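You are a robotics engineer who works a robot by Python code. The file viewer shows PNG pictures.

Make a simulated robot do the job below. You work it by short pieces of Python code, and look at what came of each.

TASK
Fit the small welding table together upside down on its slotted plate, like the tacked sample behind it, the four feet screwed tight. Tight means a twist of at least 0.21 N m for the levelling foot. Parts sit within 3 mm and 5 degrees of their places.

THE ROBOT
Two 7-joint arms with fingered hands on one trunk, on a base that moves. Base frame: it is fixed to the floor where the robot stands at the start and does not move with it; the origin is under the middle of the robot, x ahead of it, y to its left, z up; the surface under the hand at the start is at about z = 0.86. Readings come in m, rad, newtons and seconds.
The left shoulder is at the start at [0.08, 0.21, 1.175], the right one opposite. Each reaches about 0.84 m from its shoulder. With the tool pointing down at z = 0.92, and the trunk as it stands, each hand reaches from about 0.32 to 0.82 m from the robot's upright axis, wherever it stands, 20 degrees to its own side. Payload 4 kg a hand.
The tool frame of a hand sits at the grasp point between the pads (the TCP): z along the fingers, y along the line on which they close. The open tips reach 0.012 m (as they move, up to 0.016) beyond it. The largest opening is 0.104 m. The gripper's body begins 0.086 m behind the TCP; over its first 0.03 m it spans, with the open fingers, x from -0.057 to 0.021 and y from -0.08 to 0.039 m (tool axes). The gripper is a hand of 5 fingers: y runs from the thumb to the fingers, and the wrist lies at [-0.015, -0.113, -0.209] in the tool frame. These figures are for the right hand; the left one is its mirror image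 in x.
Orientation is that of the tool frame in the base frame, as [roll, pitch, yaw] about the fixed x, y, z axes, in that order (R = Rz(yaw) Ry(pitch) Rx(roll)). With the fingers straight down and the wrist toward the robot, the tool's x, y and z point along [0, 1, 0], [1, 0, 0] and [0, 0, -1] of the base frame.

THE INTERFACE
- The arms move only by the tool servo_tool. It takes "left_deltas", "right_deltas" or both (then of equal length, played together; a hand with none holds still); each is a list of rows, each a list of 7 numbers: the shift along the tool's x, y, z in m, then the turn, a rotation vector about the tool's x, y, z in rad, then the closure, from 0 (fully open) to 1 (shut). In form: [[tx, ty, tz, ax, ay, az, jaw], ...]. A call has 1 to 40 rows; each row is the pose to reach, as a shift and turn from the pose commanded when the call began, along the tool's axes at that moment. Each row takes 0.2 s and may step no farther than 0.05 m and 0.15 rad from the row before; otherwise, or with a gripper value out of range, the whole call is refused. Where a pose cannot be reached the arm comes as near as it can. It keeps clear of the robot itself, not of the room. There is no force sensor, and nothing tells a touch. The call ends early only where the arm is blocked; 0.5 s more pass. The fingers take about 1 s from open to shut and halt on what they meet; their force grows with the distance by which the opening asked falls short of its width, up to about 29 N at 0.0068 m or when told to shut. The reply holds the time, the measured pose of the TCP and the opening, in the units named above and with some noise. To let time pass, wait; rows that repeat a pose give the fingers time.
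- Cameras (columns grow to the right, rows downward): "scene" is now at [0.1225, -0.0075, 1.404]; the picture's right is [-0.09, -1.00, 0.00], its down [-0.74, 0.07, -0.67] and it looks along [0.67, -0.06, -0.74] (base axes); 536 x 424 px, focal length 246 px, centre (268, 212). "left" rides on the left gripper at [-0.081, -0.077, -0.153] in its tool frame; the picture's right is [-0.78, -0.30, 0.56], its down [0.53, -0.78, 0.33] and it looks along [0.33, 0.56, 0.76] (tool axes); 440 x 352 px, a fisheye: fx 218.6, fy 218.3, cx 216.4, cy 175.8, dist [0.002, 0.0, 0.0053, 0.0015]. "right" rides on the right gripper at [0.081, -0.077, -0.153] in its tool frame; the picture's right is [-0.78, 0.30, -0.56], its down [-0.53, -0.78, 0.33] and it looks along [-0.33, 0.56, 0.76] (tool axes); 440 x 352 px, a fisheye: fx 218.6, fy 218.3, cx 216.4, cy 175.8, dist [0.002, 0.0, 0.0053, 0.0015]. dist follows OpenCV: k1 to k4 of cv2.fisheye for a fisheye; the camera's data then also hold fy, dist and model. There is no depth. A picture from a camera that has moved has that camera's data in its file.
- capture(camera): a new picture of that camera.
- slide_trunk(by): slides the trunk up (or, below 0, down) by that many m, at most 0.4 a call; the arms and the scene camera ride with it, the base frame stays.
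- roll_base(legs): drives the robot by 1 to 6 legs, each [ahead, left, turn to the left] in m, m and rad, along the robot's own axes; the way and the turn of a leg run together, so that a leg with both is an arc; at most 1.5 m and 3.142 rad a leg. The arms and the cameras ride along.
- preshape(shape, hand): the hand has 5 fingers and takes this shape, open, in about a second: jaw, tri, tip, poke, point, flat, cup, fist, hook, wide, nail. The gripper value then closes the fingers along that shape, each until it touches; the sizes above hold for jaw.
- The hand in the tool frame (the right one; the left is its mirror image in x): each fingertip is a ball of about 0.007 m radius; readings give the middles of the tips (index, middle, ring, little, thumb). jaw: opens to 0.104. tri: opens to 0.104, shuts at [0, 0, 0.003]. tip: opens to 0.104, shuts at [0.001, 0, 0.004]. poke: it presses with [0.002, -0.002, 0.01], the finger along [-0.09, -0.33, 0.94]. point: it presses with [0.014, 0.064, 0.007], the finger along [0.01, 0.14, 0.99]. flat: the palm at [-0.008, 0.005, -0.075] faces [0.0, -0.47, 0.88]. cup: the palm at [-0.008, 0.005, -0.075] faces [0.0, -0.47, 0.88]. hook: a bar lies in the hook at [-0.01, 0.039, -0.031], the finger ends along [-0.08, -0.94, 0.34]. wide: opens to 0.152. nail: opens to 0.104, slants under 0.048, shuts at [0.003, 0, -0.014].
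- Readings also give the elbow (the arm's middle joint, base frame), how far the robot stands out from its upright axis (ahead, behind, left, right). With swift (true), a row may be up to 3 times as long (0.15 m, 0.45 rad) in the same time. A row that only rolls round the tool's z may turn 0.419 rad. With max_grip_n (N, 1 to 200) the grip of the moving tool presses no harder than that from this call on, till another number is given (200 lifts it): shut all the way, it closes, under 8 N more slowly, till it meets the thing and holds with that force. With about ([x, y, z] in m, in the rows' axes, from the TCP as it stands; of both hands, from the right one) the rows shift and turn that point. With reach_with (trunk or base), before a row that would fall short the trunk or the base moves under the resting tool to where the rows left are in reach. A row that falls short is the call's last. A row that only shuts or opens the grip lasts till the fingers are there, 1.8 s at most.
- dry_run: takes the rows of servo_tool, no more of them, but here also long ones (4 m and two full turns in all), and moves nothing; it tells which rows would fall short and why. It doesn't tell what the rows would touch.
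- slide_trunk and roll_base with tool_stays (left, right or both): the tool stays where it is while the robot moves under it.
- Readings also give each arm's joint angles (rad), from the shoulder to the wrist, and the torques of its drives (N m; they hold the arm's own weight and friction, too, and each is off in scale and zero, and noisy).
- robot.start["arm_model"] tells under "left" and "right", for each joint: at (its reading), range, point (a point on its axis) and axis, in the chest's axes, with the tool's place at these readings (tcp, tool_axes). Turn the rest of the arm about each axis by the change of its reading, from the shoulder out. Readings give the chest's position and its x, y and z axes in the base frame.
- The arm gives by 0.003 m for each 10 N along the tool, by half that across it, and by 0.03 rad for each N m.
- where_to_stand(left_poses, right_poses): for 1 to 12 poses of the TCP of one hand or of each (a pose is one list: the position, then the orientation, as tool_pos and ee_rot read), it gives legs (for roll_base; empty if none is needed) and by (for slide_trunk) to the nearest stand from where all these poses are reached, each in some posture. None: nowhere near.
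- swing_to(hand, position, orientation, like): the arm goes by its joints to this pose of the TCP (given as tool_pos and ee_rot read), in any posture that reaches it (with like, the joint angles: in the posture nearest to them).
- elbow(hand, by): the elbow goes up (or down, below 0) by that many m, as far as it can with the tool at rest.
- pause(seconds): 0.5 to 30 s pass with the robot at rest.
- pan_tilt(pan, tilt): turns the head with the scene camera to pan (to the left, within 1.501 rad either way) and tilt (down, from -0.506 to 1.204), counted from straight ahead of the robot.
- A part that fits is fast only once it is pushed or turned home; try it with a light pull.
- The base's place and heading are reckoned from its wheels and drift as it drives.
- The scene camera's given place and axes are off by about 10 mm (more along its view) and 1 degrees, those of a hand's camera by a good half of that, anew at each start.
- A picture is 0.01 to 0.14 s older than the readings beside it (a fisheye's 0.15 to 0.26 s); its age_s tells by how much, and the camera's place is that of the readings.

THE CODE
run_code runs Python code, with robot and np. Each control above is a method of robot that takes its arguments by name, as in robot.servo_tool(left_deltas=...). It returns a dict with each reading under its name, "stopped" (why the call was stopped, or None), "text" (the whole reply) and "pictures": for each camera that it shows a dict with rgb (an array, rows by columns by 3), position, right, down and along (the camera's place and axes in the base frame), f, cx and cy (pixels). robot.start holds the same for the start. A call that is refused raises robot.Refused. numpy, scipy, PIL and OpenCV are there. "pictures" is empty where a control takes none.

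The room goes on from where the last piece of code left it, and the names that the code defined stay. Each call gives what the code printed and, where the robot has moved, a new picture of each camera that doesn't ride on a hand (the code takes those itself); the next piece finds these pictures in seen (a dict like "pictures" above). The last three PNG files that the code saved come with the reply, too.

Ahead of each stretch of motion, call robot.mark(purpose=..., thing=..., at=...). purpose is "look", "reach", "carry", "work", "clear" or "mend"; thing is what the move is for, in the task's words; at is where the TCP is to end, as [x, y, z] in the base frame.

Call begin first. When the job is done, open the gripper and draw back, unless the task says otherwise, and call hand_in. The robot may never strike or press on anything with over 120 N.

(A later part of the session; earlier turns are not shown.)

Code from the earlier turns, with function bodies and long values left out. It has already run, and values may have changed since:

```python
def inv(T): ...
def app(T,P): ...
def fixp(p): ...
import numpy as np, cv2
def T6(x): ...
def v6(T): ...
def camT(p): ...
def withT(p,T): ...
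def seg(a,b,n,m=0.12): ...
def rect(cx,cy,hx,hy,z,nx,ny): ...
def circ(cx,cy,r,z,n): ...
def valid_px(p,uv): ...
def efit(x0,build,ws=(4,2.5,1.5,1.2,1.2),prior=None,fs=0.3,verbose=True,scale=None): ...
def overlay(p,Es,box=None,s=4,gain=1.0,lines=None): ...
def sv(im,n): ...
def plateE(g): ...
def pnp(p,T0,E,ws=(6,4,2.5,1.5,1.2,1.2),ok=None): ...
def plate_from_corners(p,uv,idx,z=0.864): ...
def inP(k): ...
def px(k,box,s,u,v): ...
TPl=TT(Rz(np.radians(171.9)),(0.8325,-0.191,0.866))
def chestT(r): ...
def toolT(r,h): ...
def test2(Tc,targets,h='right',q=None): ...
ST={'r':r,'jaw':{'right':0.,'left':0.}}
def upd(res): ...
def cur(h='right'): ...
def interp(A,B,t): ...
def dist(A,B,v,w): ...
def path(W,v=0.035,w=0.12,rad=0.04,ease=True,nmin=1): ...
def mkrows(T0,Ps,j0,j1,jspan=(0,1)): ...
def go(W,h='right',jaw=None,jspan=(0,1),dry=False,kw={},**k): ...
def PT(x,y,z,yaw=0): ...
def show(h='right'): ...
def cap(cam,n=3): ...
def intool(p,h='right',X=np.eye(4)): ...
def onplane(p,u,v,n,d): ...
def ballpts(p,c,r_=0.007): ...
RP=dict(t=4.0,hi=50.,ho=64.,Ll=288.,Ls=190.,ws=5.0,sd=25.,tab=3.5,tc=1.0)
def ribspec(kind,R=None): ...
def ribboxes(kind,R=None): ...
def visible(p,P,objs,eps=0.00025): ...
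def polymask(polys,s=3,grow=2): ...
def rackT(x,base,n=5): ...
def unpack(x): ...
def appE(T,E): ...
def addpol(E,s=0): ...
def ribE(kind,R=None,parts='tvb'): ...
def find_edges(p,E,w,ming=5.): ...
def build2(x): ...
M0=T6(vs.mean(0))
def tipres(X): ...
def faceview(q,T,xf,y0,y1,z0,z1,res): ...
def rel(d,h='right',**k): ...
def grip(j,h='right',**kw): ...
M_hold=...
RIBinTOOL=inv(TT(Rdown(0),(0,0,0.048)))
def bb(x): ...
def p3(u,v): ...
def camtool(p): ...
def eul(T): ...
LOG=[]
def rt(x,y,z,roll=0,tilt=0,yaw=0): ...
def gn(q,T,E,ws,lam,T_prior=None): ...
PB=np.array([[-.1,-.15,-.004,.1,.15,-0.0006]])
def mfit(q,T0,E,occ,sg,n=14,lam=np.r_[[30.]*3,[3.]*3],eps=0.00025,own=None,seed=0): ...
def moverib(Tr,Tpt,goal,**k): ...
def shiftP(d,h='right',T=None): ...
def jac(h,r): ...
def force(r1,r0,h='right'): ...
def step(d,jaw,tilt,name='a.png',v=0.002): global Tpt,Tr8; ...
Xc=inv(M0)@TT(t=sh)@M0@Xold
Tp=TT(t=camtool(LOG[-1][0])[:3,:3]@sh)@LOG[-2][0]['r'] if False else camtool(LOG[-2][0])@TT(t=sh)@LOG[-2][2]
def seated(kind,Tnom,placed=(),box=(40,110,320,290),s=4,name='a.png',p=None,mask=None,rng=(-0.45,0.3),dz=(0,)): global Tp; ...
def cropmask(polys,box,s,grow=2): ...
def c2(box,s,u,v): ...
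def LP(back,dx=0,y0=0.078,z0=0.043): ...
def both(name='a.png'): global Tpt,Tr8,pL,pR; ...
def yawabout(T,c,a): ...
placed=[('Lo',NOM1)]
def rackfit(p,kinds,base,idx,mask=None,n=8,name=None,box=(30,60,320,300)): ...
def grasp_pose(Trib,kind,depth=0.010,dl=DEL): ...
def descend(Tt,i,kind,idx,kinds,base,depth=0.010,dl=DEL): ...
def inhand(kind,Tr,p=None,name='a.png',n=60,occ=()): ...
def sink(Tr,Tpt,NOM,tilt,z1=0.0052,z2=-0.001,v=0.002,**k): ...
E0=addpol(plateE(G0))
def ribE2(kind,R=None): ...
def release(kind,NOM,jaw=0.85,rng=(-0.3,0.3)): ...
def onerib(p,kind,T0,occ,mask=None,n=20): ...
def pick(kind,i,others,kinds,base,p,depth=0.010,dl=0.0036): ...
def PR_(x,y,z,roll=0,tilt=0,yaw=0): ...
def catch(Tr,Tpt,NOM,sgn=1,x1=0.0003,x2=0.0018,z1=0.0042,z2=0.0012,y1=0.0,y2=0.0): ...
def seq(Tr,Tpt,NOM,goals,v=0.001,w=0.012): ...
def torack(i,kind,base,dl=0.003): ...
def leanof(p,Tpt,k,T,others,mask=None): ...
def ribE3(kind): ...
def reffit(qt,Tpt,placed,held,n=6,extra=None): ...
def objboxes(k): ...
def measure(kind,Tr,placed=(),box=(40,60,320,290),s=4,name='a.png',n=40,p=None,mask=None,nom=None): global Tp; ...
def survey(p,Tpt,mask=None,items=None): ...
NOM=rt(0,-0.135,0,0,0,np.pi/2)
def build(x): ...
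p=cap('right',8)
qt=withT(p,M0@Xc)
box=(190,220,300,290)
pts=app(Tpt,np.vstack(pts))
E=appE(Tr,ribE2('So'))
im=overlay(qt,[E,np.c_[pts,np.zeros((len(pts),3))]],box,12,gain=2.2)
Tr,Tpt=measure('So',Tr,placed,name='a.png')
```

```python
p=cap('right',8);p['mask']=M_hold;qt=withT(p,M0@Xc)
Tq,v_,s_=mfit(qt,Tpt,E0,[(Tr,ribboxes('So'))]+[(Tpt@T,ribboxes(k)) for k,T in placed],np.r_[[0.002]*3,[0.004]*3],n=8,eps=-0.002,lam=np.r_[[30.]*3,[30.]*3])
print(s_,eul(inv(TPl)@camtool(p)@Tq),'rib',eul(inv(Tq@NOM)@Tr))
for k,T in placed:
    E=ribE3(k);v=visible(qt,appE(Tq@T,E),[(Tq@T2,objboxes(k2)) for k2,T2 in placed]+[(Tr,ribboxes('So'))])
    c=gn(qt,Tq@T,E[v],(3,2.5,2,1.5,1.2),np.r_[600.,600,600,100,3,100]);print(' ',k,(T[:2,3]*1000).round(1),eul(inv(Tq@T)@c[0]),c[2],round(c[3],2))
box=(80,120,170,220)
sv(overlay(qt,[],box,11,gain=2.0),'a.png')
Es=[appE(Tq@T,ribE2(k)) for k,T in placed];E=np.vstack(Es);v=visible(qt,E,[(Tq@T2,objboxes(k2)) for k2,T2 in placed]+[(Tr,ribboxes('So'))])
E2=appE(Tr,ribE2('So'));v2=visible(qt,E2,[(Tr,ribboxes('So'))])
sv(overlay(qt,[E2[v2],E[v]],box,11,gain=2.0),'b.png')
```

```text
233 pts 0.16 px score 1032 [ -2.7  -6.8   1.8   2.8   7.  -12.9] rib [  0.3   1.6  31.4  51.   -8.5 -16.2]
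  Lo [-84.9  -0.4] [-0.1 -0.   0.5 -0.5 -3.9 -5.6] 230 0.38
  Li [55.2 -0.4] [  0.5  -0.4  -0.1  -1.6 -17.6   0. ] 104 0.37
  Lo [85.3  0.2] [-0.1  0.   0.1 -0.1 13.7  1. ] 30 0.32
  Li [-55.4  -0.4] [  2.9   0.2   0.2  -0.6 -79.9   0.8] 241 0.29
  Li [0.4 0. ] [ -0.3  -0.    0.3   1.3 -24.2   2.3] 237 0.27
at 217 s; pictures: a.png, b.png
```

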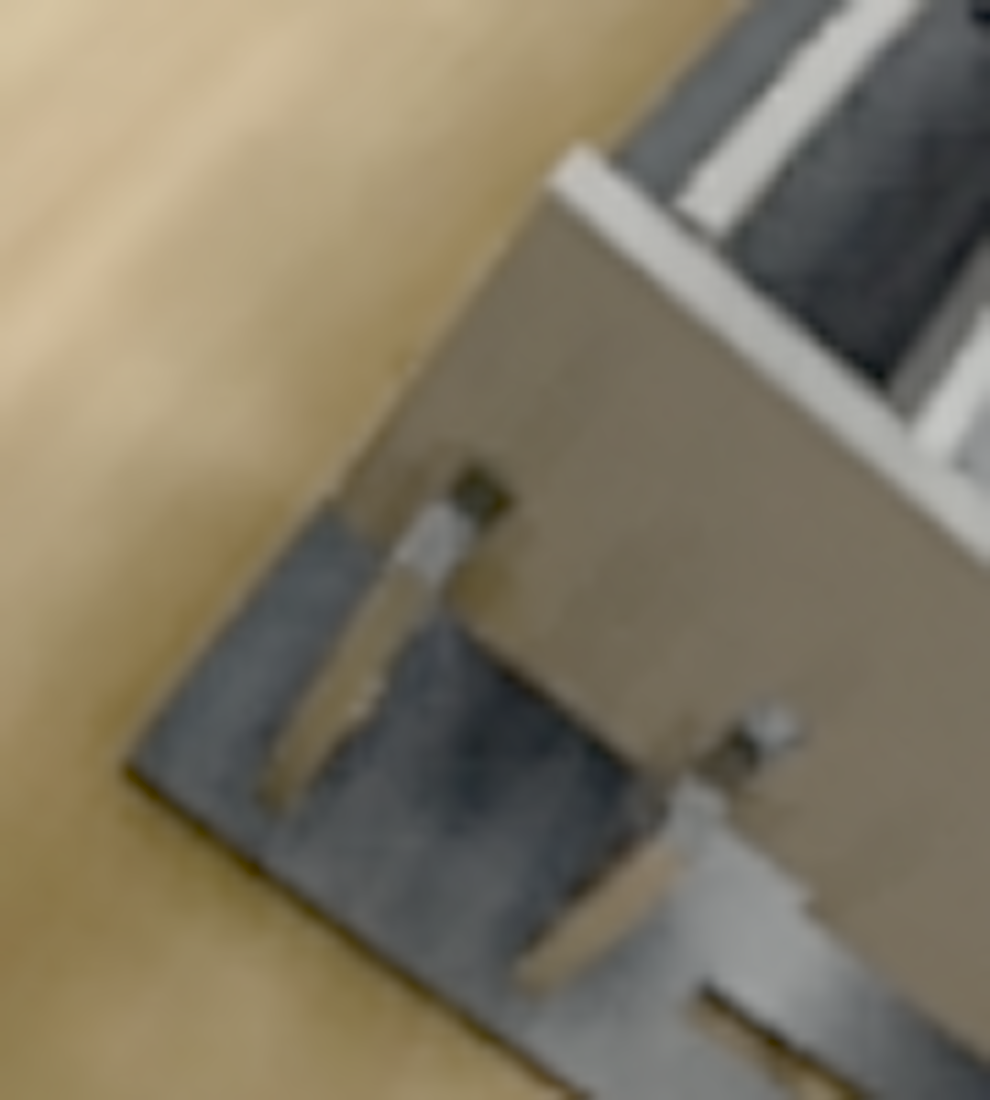

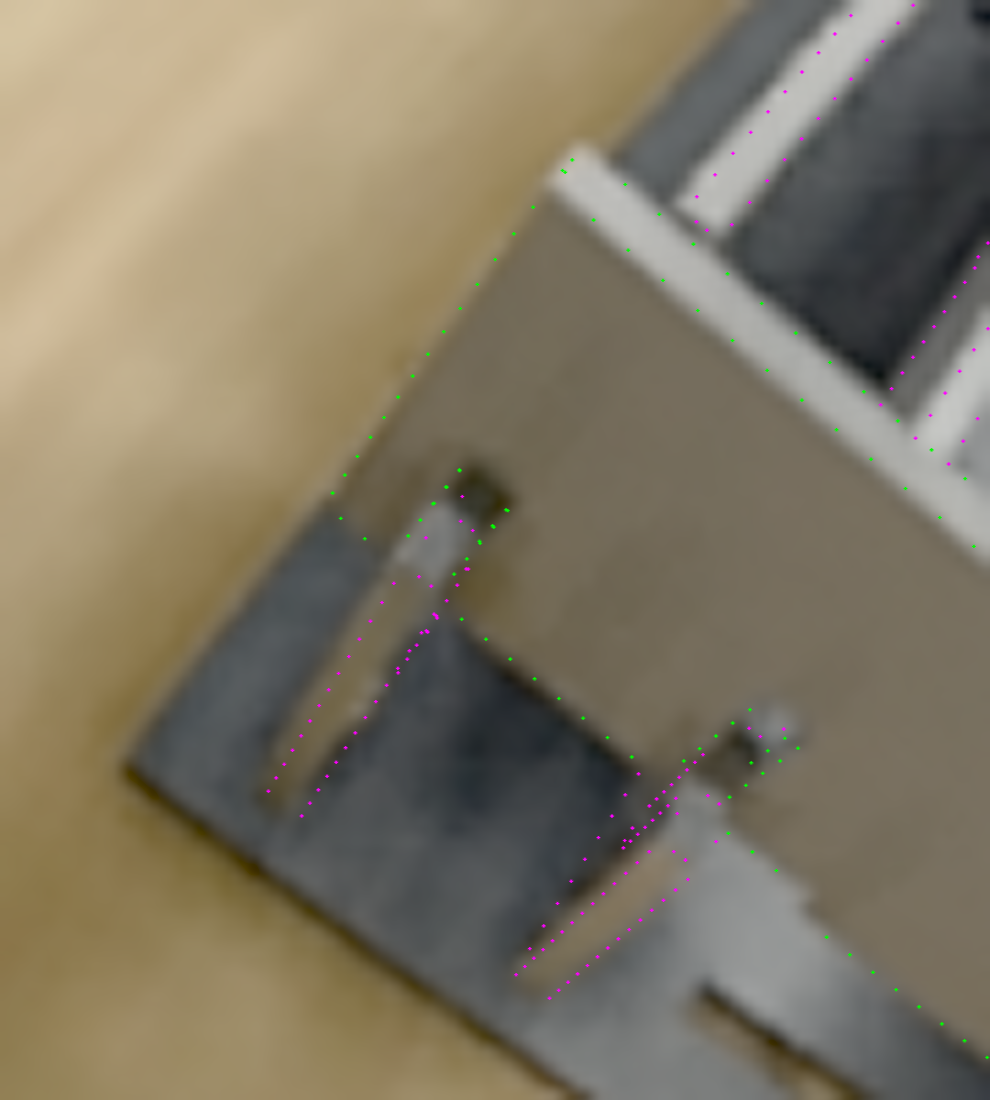

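```python
seq(Tr,Tq,NOM,[(-0.0010,0.001,0.0335,0.04,-0.005,0.006),(-0.0008,0.0005,0.031,0.01,-0.005,0.006)],v=0.001,w=0.015)
Tr,Tpt=measure('So',Tr,placed,name='a.png')
```

```text
asked [  1.   -0.8   0.2   5.5 -38.3 -26.2] got [  0.7   1.1  -0.    4.7 -37.4 -29.4] F [-1.  -2.7  0.9]
181 pts 0.18 px score 750 | 1017 pts 0.36 px | in hand [  -5.2    9.5    1.8  165.5   66.5 -104.6] plate [-3.4 -6.7  2.8  1.   1.4 -8.8] 
  RIB vs place [ -1.    2.3  33.3  81.9 -28.7  -1.4] tips [[7.9, 6.5, 4.1], [-9.5, 5.6, 3.5], [0.3, -7.5, 3.3]]
at 219 s; pictures: scene, a.png
```

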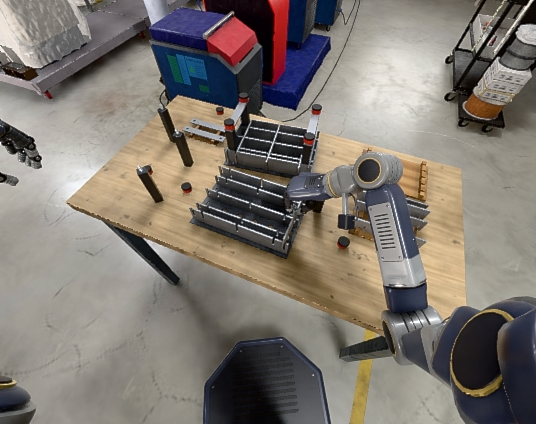

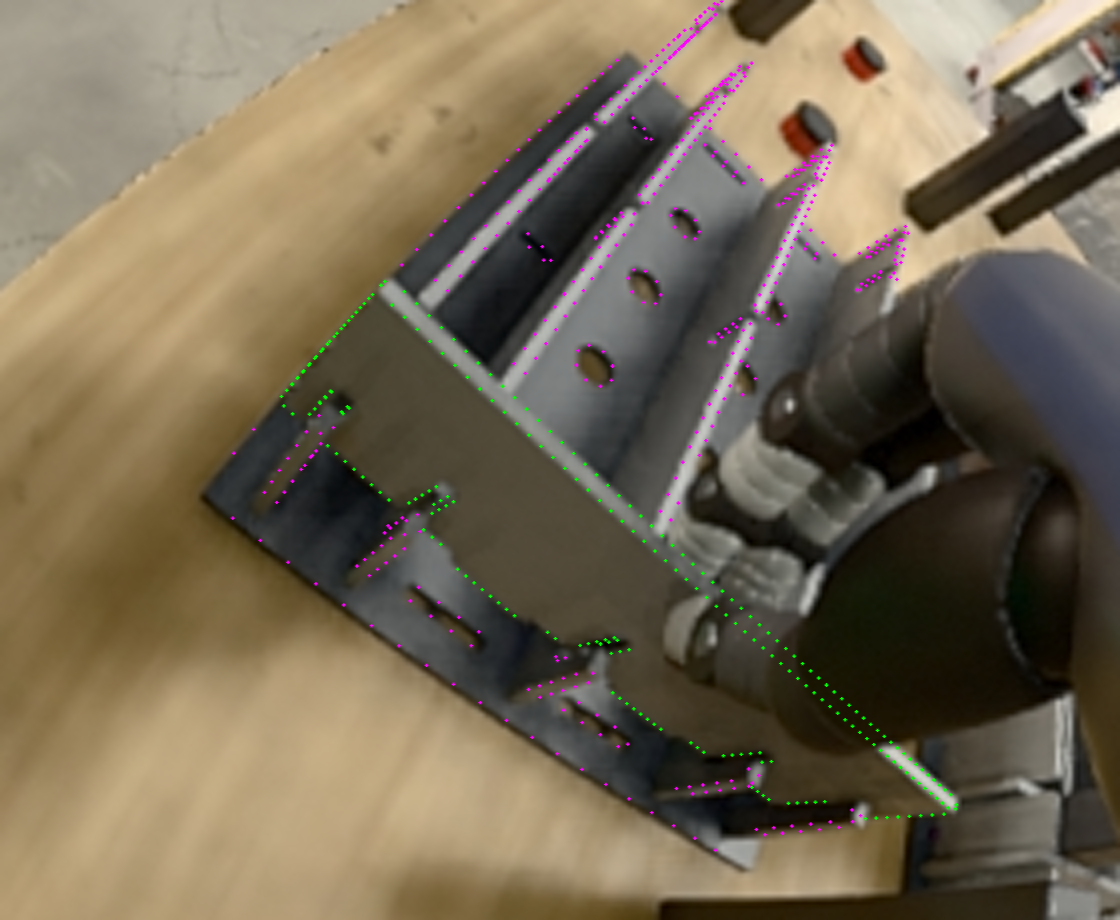

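```python
def diag(kind,Tr,box=(80,120,200,240),s=9,gain=2.0,p=None,mask=None):
    p=p or cap('right',8);p['mask']=M_hold if mask is None else mask;qt=withT(p,M0@Xc);Tpt=inv(camtool(p))@Tp;B=ribboxes(kind)
    Tq,v_,s_=mfit(qt,Tpt,E0,[(Tr,B)]+[(Tpt@T,objboxes(k)) for k,T in placed],np.r_[[0.002]*3,[0.004]*3],n=8,eps=-0.002,lam=np.r_[[30.]*3,[30.]*3])
    print(s_,eul(inv(TPl)@camtool(p)@Tq),'rib',eul(inv(Tq@NOM)@Tr));Ts=[]
    for k,T in placed:
        E=ribE2(k);v=visible(qt,appE(Tq@T,E),[(Tq@T2,objboxes(k2)) for k2,T2 in placed]+[(Tr,B),(Tq,PB)])
        c=gn(qt,Tq@T,E[v],(3,2.5,2,1.5,1.2),np.r_[600.,600,600,100,3,100]);print(' ',k,(T[:2,3]*1000).round(1),eul(inv(Tq@T)@c[0]),c[2],round(c[3],2));Ts.append((k,c[0]))
    sv(overlay(qt,[],box,s,gain=gain),'a.png')
    E=np.vstack([appE(T,ribE2(k)) for k,T in Ts]);v=visible(qt,E,[(T2,objboxes(k2)) for k2,T2 in Ts]+[(Tr,B),(Tq,PB)])
    E2=appE(Tr,ribE2(kind));v2=visible(qt,E2,[(Tr,B)])
    sv(overlay(qt,[E2[v2],E[v]],box,s,gain=gain),'b.png');return Tq
Tq=diag('So',Tr)
print('tips in rib',(app(inv(Tr),np.array(ST['r']['right_fingertips']))*1000).round(1))
print('tips in P',(app(inv(Tq),np.array(ST['r']['right_fingertips']))*1000).round(1))
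print(RIBinTOOL.round(4))
```

```text
228 pts 0.19 px score 1028 [-3.4 -6.9  3.1 -0.6  2.4 -8.2] rib [ -0.9   2.5  32.7  80.9 -30.4  -1.9]
  Lo [-84.9  -0.4] [ 0.1 -0.   0.4 -1.8  6.4 -5.8] 243 0.24
  Li [55.2 -0.4] [ 0.1 -0.4 -0.1 -0.4 12.  -1. ] 122 0.3
  Lo [85.3  0.2] [ 0.3 -0.3  0.2 -1.6  2.6  1.8] 35 0.51
  Li [-55.4  -0.4] [-0.3  0.1  0.1 -0.6 -2.   1.5] 281 0.17
  Li [0.4 0. ] [-0.2  0.   0.3  0.2 -8.  -0.1] 280 0.3
tips in rib [[  9.    6.6  42.3]
 [  9.7 -10.5  45.8]
 [ -4.  -15.6 115.6]
 [ -4.6 -26.8 123.4]
 [ -4.3  -2.2  43.7]]
tips in P [[  -5.5 -128.2   75.6]
 [  11.8 -127.6   77.8]
 [  22.4 -143.5  146.5]
 [  34.2 -144.3  153.3]
 [   3.3 -141.5   75.9]]
[[ 0.     1.     0.     0.   ]
 [ 1.     0.     0.     0.   ]
 [-0.    -0.    -1.     0.048]
 [ 0.     0.     0.     1.   ]]
at 219 s; pictures: a.png, b.png
```

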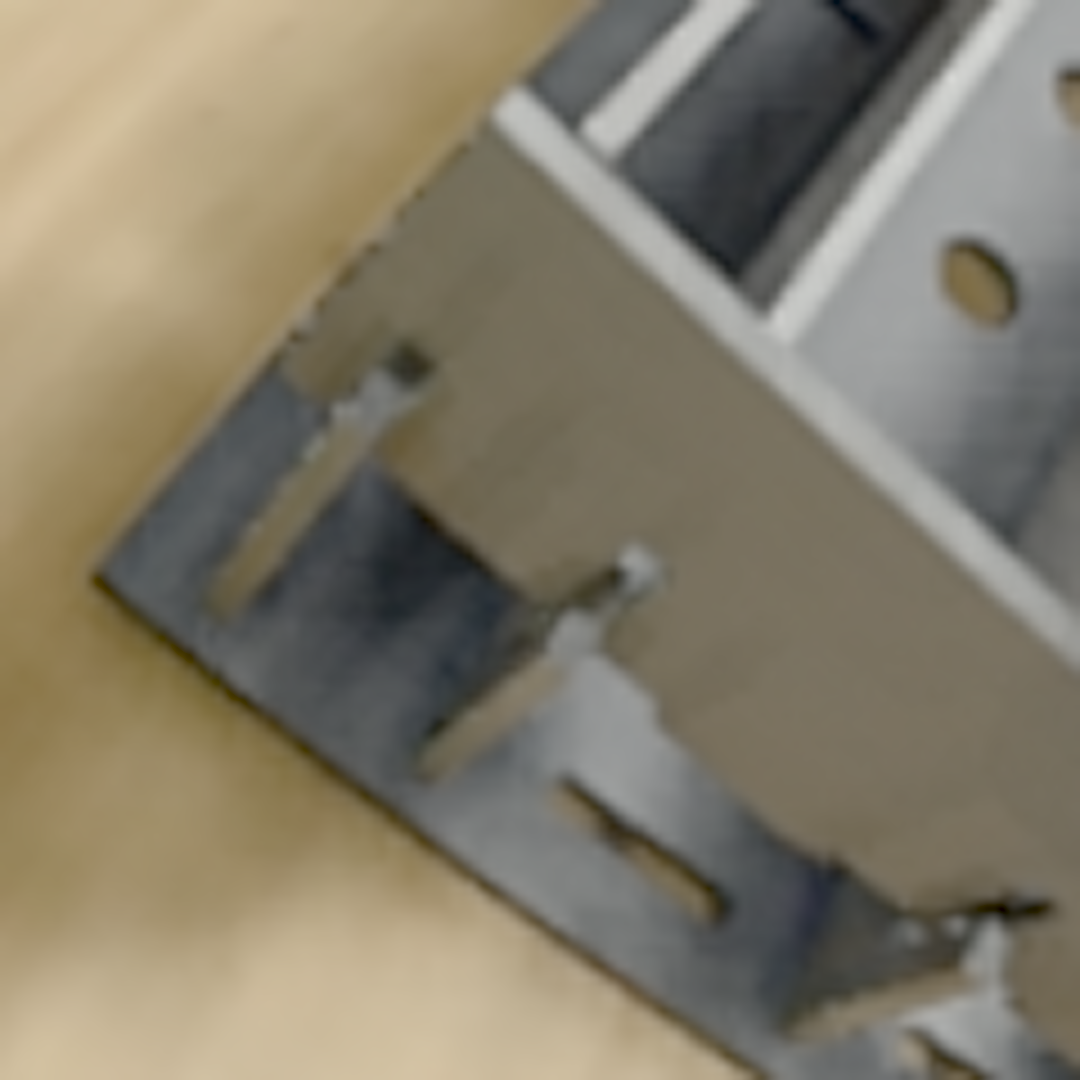

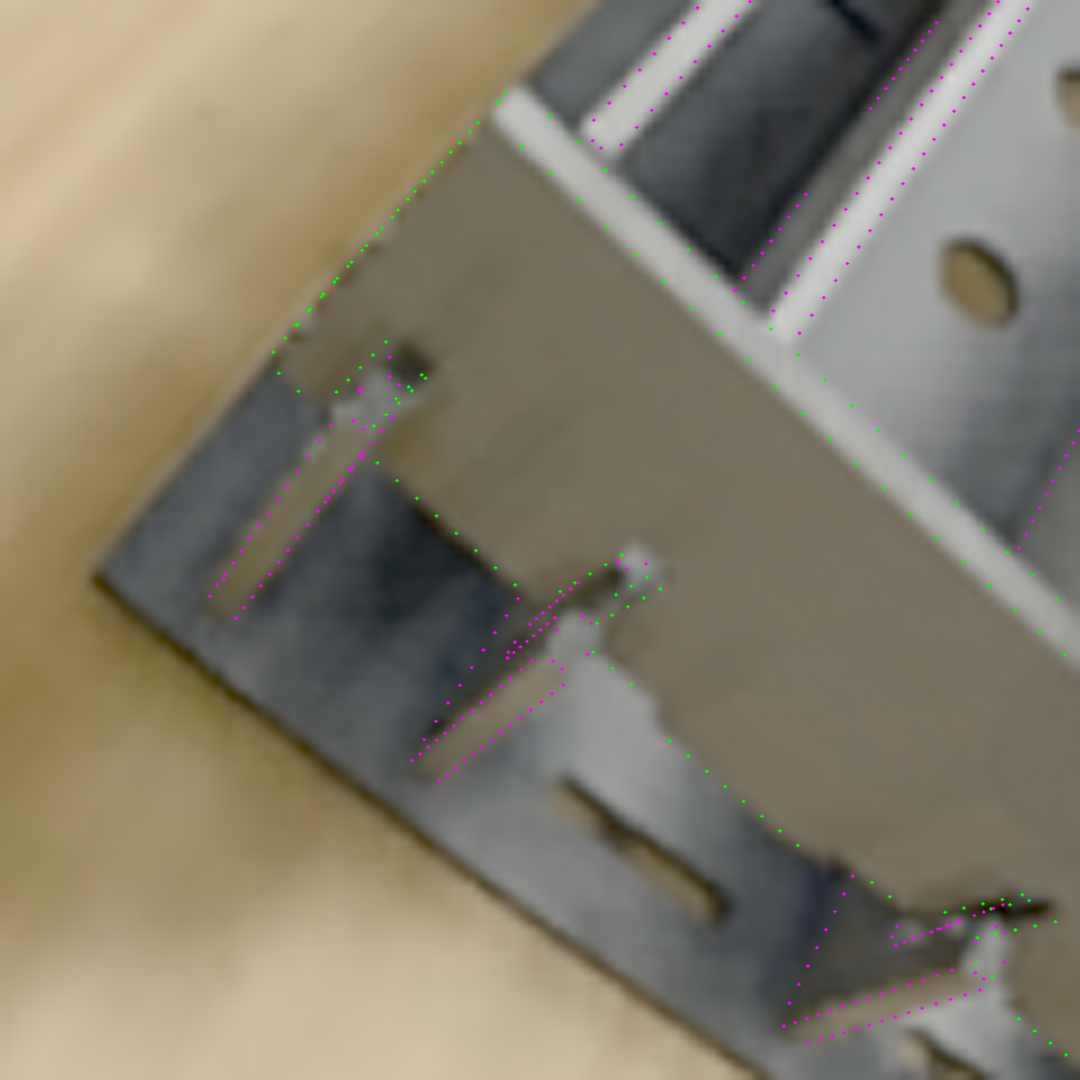

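```python
seq(Tr,Tq,NOM,[(0.0005,0.0008,0.033,0.05,0.005,0.0),(0.0003,-0.0015,0.030,0.0,0.0,0.0)],v=0.001,w=0.018)
Tr,Tpt=measure('So',Tr@rt(0,0,0,0,0,0),placed,name='a.png')
```

```text
off target (tool axes) [-0.0009 -0.0021 -0.0032 -0.0006  0.0017  0.0021]
  asked [ -0.1   2.4   2.8  37.4 -76.8 -12. ] got [ -0.7   0.4  -0.6  36.6 -75.2 -10. ] F [ 1.5  4.8 -6.1]
179 pts 0.23 px score 734 | 1016 pts 0.38 px | in hand [  -4.3   12.8    2.5  242.8   59.9 -118.1] plate [ -2.9  -6.5   1.3   4.    3.1 -11.7] 
  RIB vs place [-0.7  2.2 31.8 75.6 -7.7 -6.7] tips [[7.9, 6.5, 4.1], [-9.0, 5.4, 4.1], [-0.3, -7.4, 2.5]]
at 220 s; pictures: scene, a.png
```

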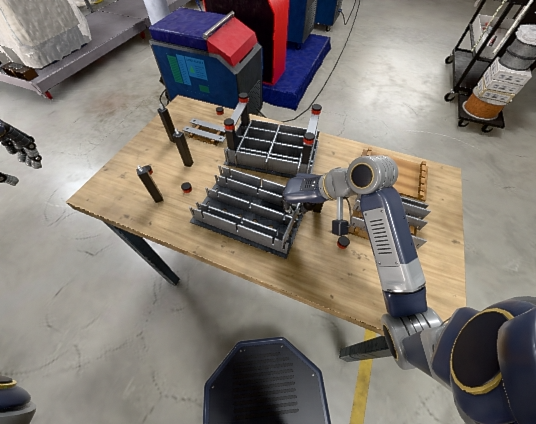

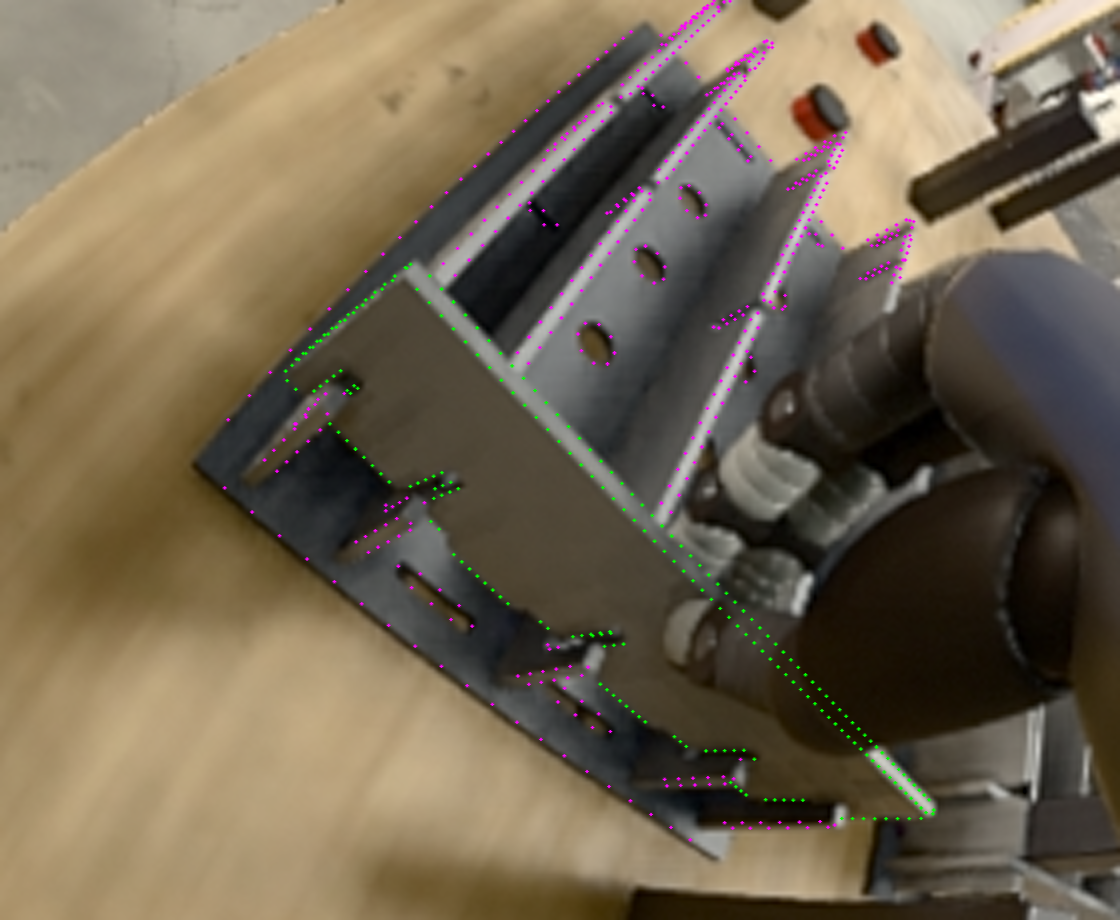

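```python
robot.mark(purpose='mend',thing='tall cross rib',at=list(map(float,app(Tp,np.array([0,-0.135,0.085])))))
r0=ST['r'];A=cur()
go([shiftP([0.0013,-0.0008,0.005]),shiftP([0.0013,-0.0008,0.0095])],v=0.002,kw=dict(max_grip_n=25),ease=False,rad=0.0005)
print(eul(inv(A)@cur()),force(ST['r'],r0))
Tr0=Tr
Tr,Tpt=measure('So',Tr@rt(0,0,0.045)@rt(0,0,0,-0.03,0,0)@rt(0,0,-0.045),placed,name='a.png',n=60)
```

```text
off target (tool axes) [ 0.0049  0.0007  0.0052  0.003   0.0043 -0.0057]
[ 2.1  0.3 -4.   3.   4.3 -5.7] [ 3.2 -1.6 12.7]
191 pts 0.17 px score 778 | 1039 pts 0.31 px | in hand [  -2.9   12.8    0.4  202.    52.3 -139.3] plate [ -4.3  -5.6   4.    5.9   0.3 -11.2] 
  RIB vs place [  0.6   1.7  34.3  44.9 -12.4 -25.1] tips [[6.7, 5.7, 3.2], [-8.2, 5.2, 2.9], [0.9, -7.3, 2.3]]
at 222 s; pictures: scene, a.png
```

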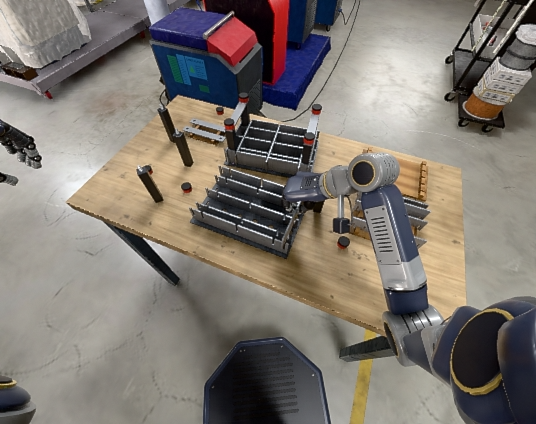

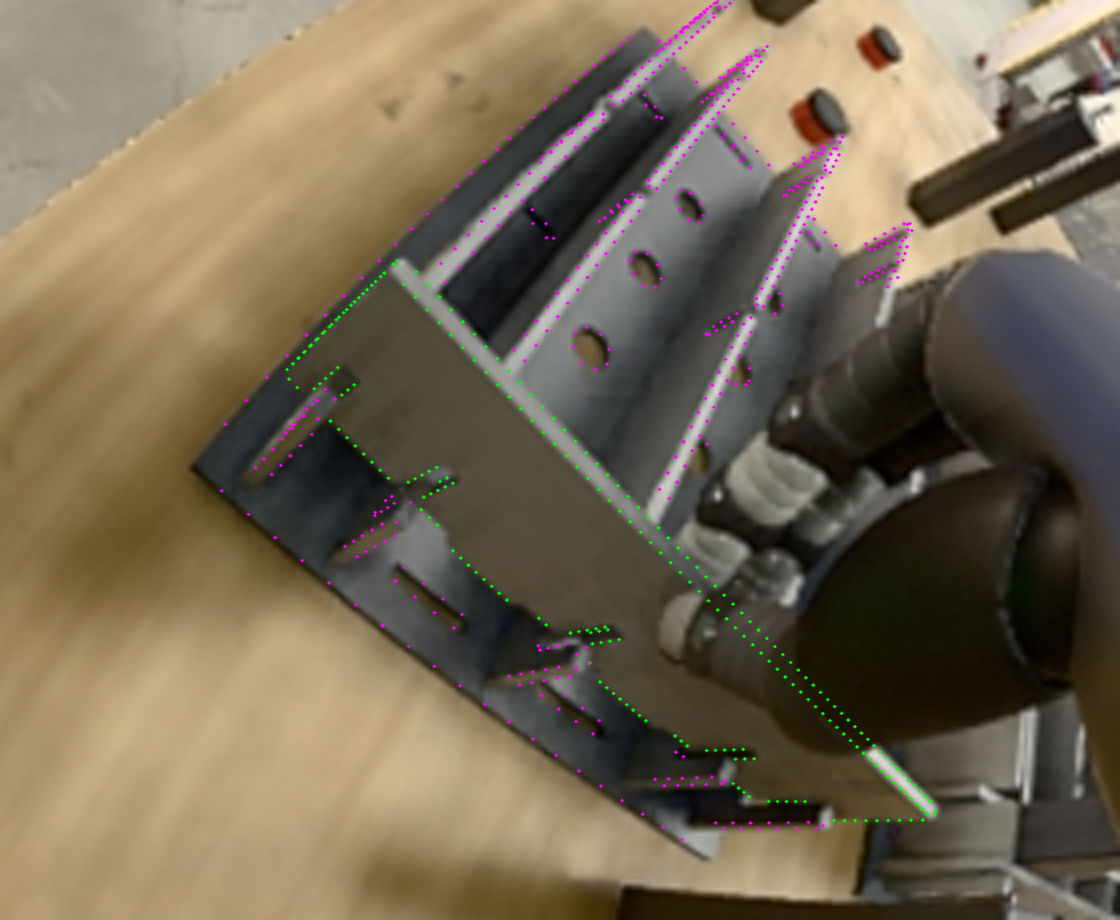

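```python
r0=ST['r'];A=cur()
seq(Tr,Tpt,NOM,[(0.0003,0.0002,0.039,0.025,0.0,-0.012)],v=0.002,w=0.02)
Tr,Tpt=measure('So',Tr,placed,name='a.png',n=60)
Tq=diag('So',Tr)
```

```text
asked [ -1.3   0.6  -4.6  12.5 -17.4 -16.5] got [ -3.1   1.2  -5.5  13.2 -21.5 -11.6] F [ 1.5  2.  -2.6]
202 pts 0.18 px score 835 | 1032 pts 0.30 px | in hand [  -3.9   14.2    0.9  221.1   69.1 -139.9] plate [ -4.8  -6.    2.6   6.1   2.  -11.7] 
  RIB vs place [ -0.7   1.5  39.8  40.5  15.3 -16.2] tips [[6.7, 5.7, 3.2], [-8.2, 5.2, 2.9], [0.9, -7.3, 2.3]]
246 pts 0.18 px score 1063 [ -4.6  -5.9   2.4   6.1   5.9 -12. ] rib [ -0.8   1.8  39.9  36.7  15.3 -15.8]
  Lo [-84.9  -0.4] [ -0.1   0.    0.3  -0.4 -10.7 -11.6] 298 0.47
  Li [55.2 -0.4] [ 0.1 -0.1 -0.2 -0.6  4.7 -1.4] 129 0.56
  Lo [85.3  0.2] [ 0.  -0.3 -0.1 -0.3 20.7  0.5] 37 0.5
  Li [-55.4  -0.4] [-0.2 -0.  -0.  -0.3 -3.   1.4] 280 0.16
  Li [0.4 0. ] [ -0.1  -0.2   0.3   1.5 -10.8   1.6] 276 0.26
at 223 s; pictures: scene, a.png, b.png
```

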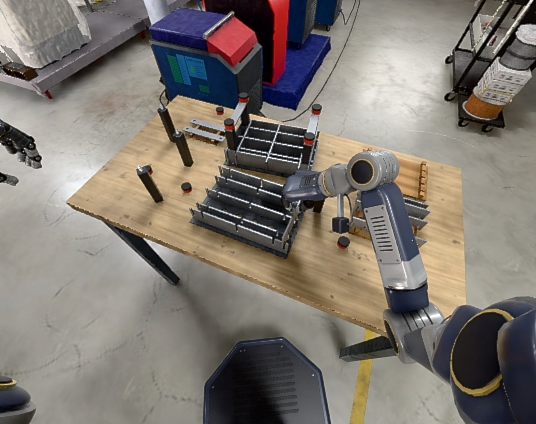

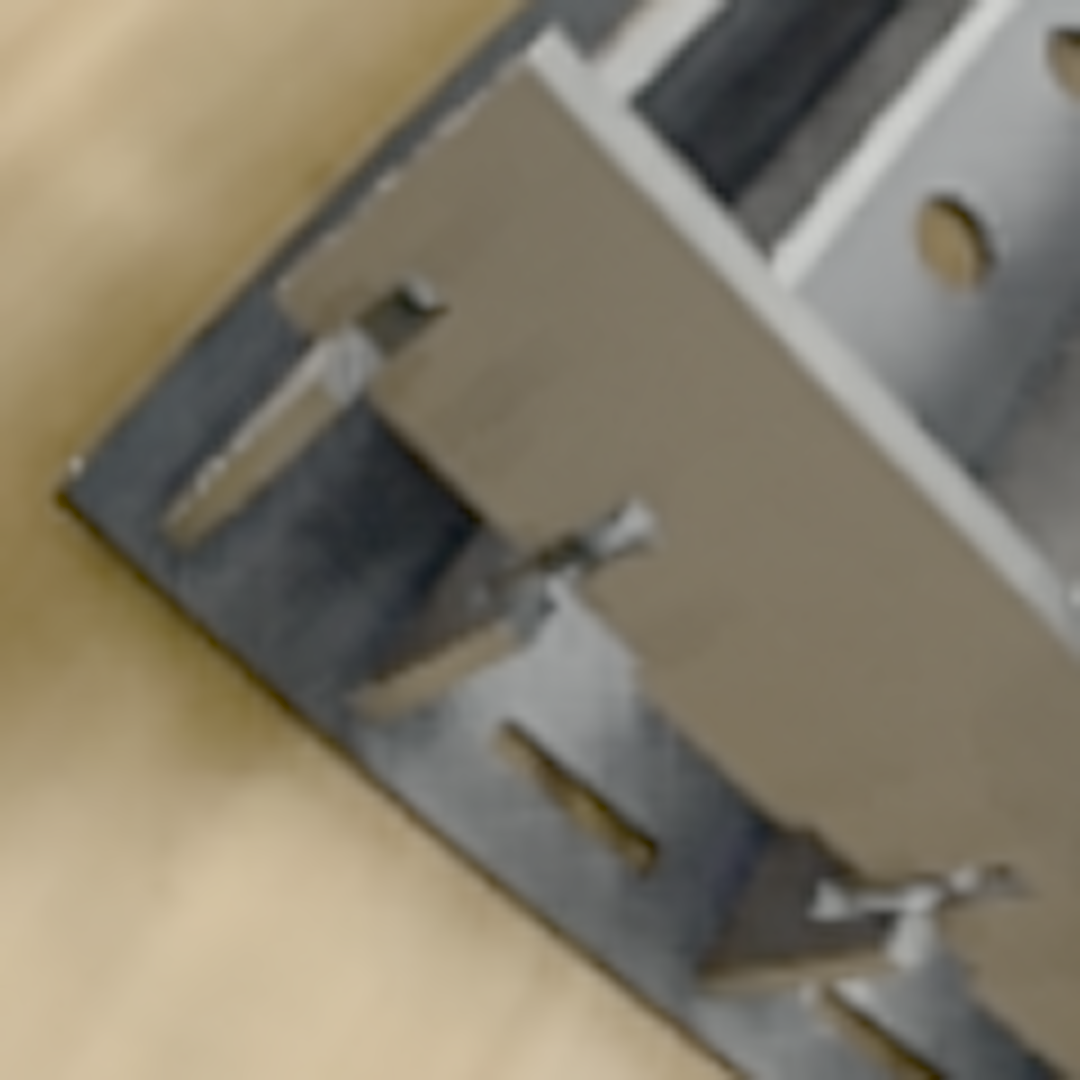

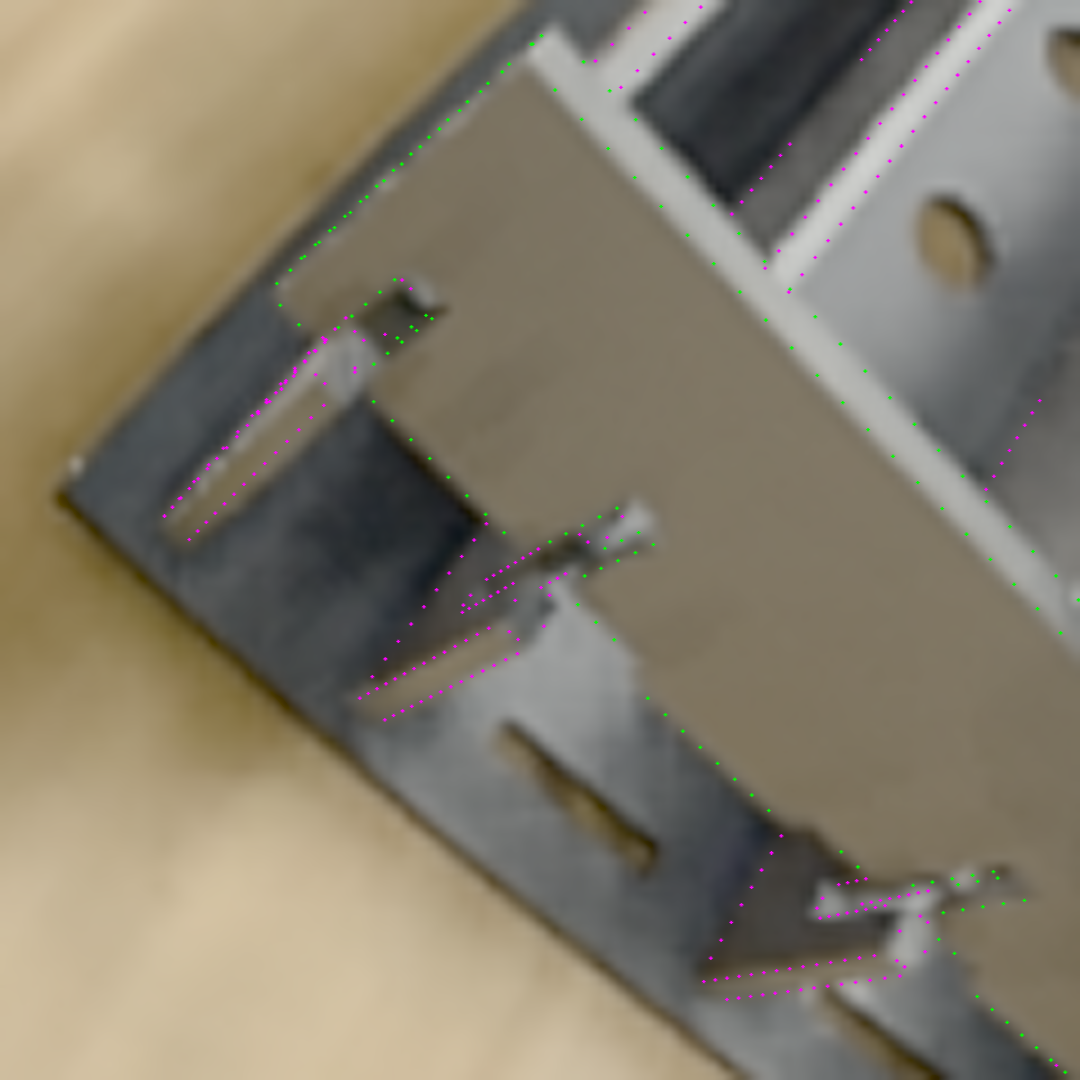

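```python
robot.mark(purpose='carry',thing='tall cross rib',at=list(map(float,app(Tp,np.array([0,-0.135,0.052])))))
seq(Tr,Tpt,NOM,[(-0.0004,0.0,0.0378,-0.002,0.005,0.002)],v=0.002,w=0.02)
Tr,Tpt=measure('So',Tr,placed,name='a.png',n=60)
```

```text
asked [  1.   -0.1   1.6  -8.  -43.1 -18.2] got [  2.1   0.1   2.7 -11.1 -40.4 -18.4] F [ 0.6  1.  -1.3]
204 pts 0.26 px score 783 | 1024 pts 0.31 px | in hand [ -5.8  15.7   0.8 241.2  81.9 -51.6] plate [ -4.6  -5.3   3.    9.6   4.8 -14.2] 
  RIB vs place [-3.   1.5 38.4 15.9 39.4 91.3] tips [[11.4, 4.6, 4.3], [-8.0, 5.0, 3.8], [1.0, -7.7, 3.0]]
at 224 s; pictures: scene, a.png
```

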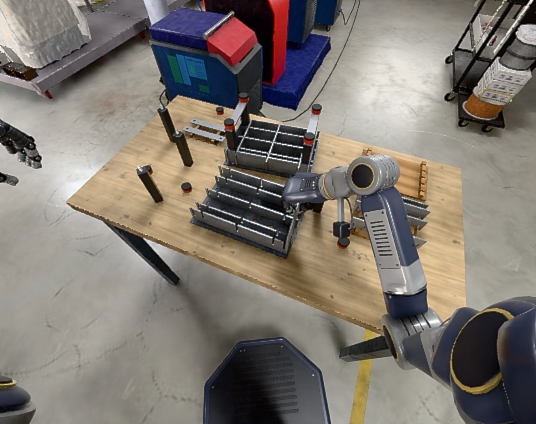

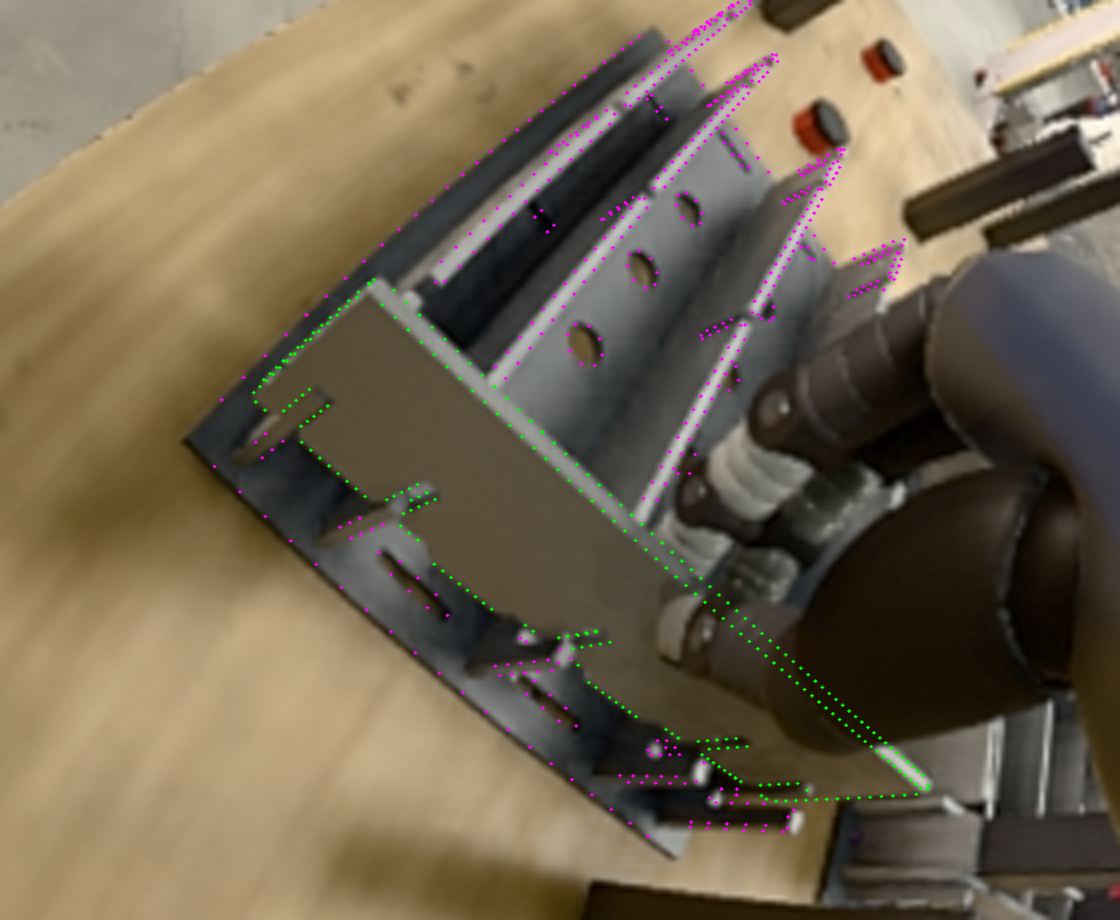

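```python
seq(Tr,Tpt,NOM,[(-0.002,0.0,0.0385,0.003,0.03,0.075),(-0.0004,0.0,0.038,0.0,0.01,0.0)],v=0.002,w=0.035)
Tr,Tpt=measure('So',Tr,placed,name='a.png',n=60)
```

```text
asked [ -1.1   0.6   0.5  -7.6 -21.1  94.8] got [ -0.5  -0.5   0.2  -6.1 -22.7  90.2] F [ 0.7 -0.6  1.2]
198 pts 0.23 px score 751 | 1082 pts 0.33 px | in hand [ -6.1  16.3   1.1 263.1  80.7 -13.2] plate [ -2.7  -5.9   3.3  11.5  21.4 -28.5] 
  RIB vs place [-0.8  0.8 37.1 -1.3 24.5 58.9] tips [[11.4, 4.6, 4.3], [-8.0, 5.6, 3.5], [1.0, -7.7, 3.0]]
at 225 s; pictures: scene, a.png
```

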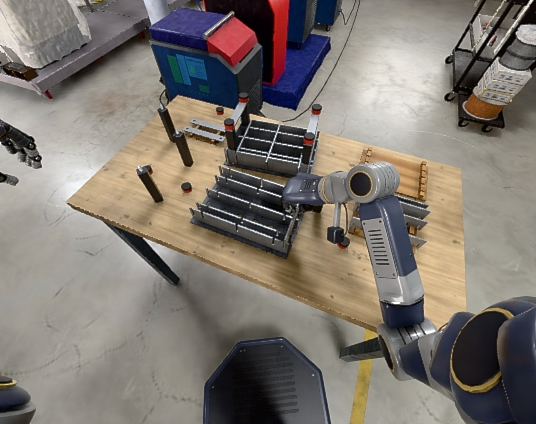

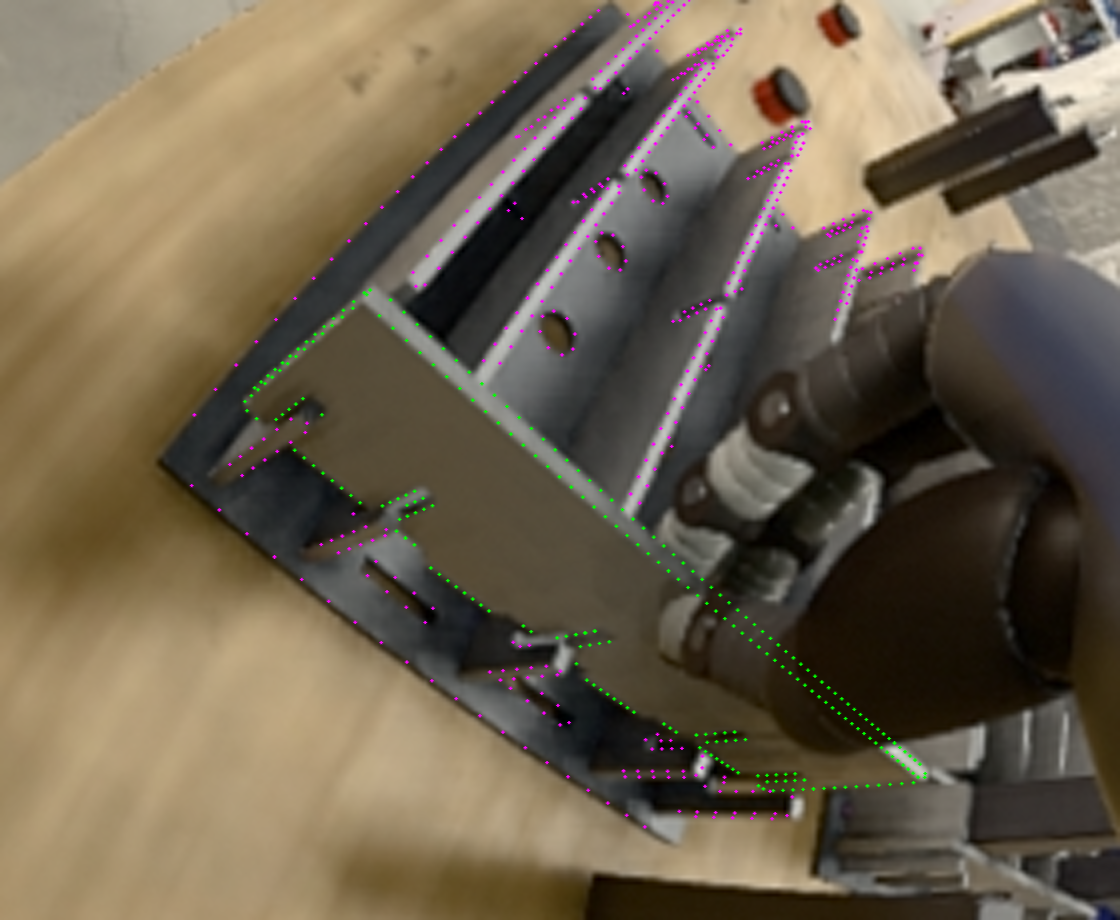

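```python
Tq=diag('So',Tr,box=(70,130,290,290),s=6)
for p_,Tr_,Tpt_,k_ in LOG[-8:]:
    r_=p_['r'];print('q',np.round(r_['right_joint angles'],3) if 'right_joint angles' in r_ else [k for k in r_], 'plate',eul(inv(TPl)@camtool(p_)@Tpt_))
```

```text
207 pts 0.16 px score 953 [ -2.7  -5.3   3.1  13.7   8.5 -27.4] rib [-1.3  0.4 37.6 11.8 26.  57.8]
  Lo [-84.9  -0.4] [-0.5 -0.1  0.6 -0.1 30.  -2.7] 285 0.18
  Li [55.2 -0.4] [ 0.3 -0.3  0.2 -0.4 28.1 -0.2] 162 0.36
  Lo [85.3  0.2] [ 0.2 -0.3 -0.  -2.5 32.4  0.8] 90 0.43
  Li [-55.4  -0.4] [-0.2 -0.1  0.3 -0.5 21.4  1.5] 274 0.14
  Li [0.4 0. ] [-0.  -0.4  0.4 -0.9  9.   0.5] 280 0.29
q [ 0.656  0.424 -0.714  1.765  0.862 -1.58  -0.831] plate [ -2.1  -6.7   3.4   1.4   2.1 -14.2]
q [ 0.677  0.394 -0.709  1.759  0.869 -1.557 -0.885] plate [ -3.   -6.1   1.    7.    2.5 -13.3]
q [ 0.682  0.382 -0.719  1.778  0.85  -1.555 -0.92 ] plate [-3.4 -6.7  2.8  1.   1.4 -8.8]
q [ 0.705  0.367 -0.785  1.824  0.771 -1.52  -0.923] plate [ -2.9  -6.5   1.3   4.    3.1 -11.7]
q [ 0.698  0.384 -0.782  1.831  0.782 -1.538 -0.906] plate [ -4.3  -5.6   4.    5.9   0.3 -11.2]
q [ 0.689  0.398 -0.787  1.845  0.77  -1.546 -0.899] plate [ -4.8  -6.    2.6   6.1   2.  -11.7]
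q [ 0.707  0.365 -0.796  1.864  0.75  -1.527 -0.951] plate [ -4.6  -5.3   3.    9.6   4.8 -14.2]
q [ 0.716  0.304 -0.796  1.908  0.675 -1.478 -0.911] plate [ -2.7  -5.9   3.3  11.5  21.4 -28.5]
at 225 s; pictures: a.png, b.png
```

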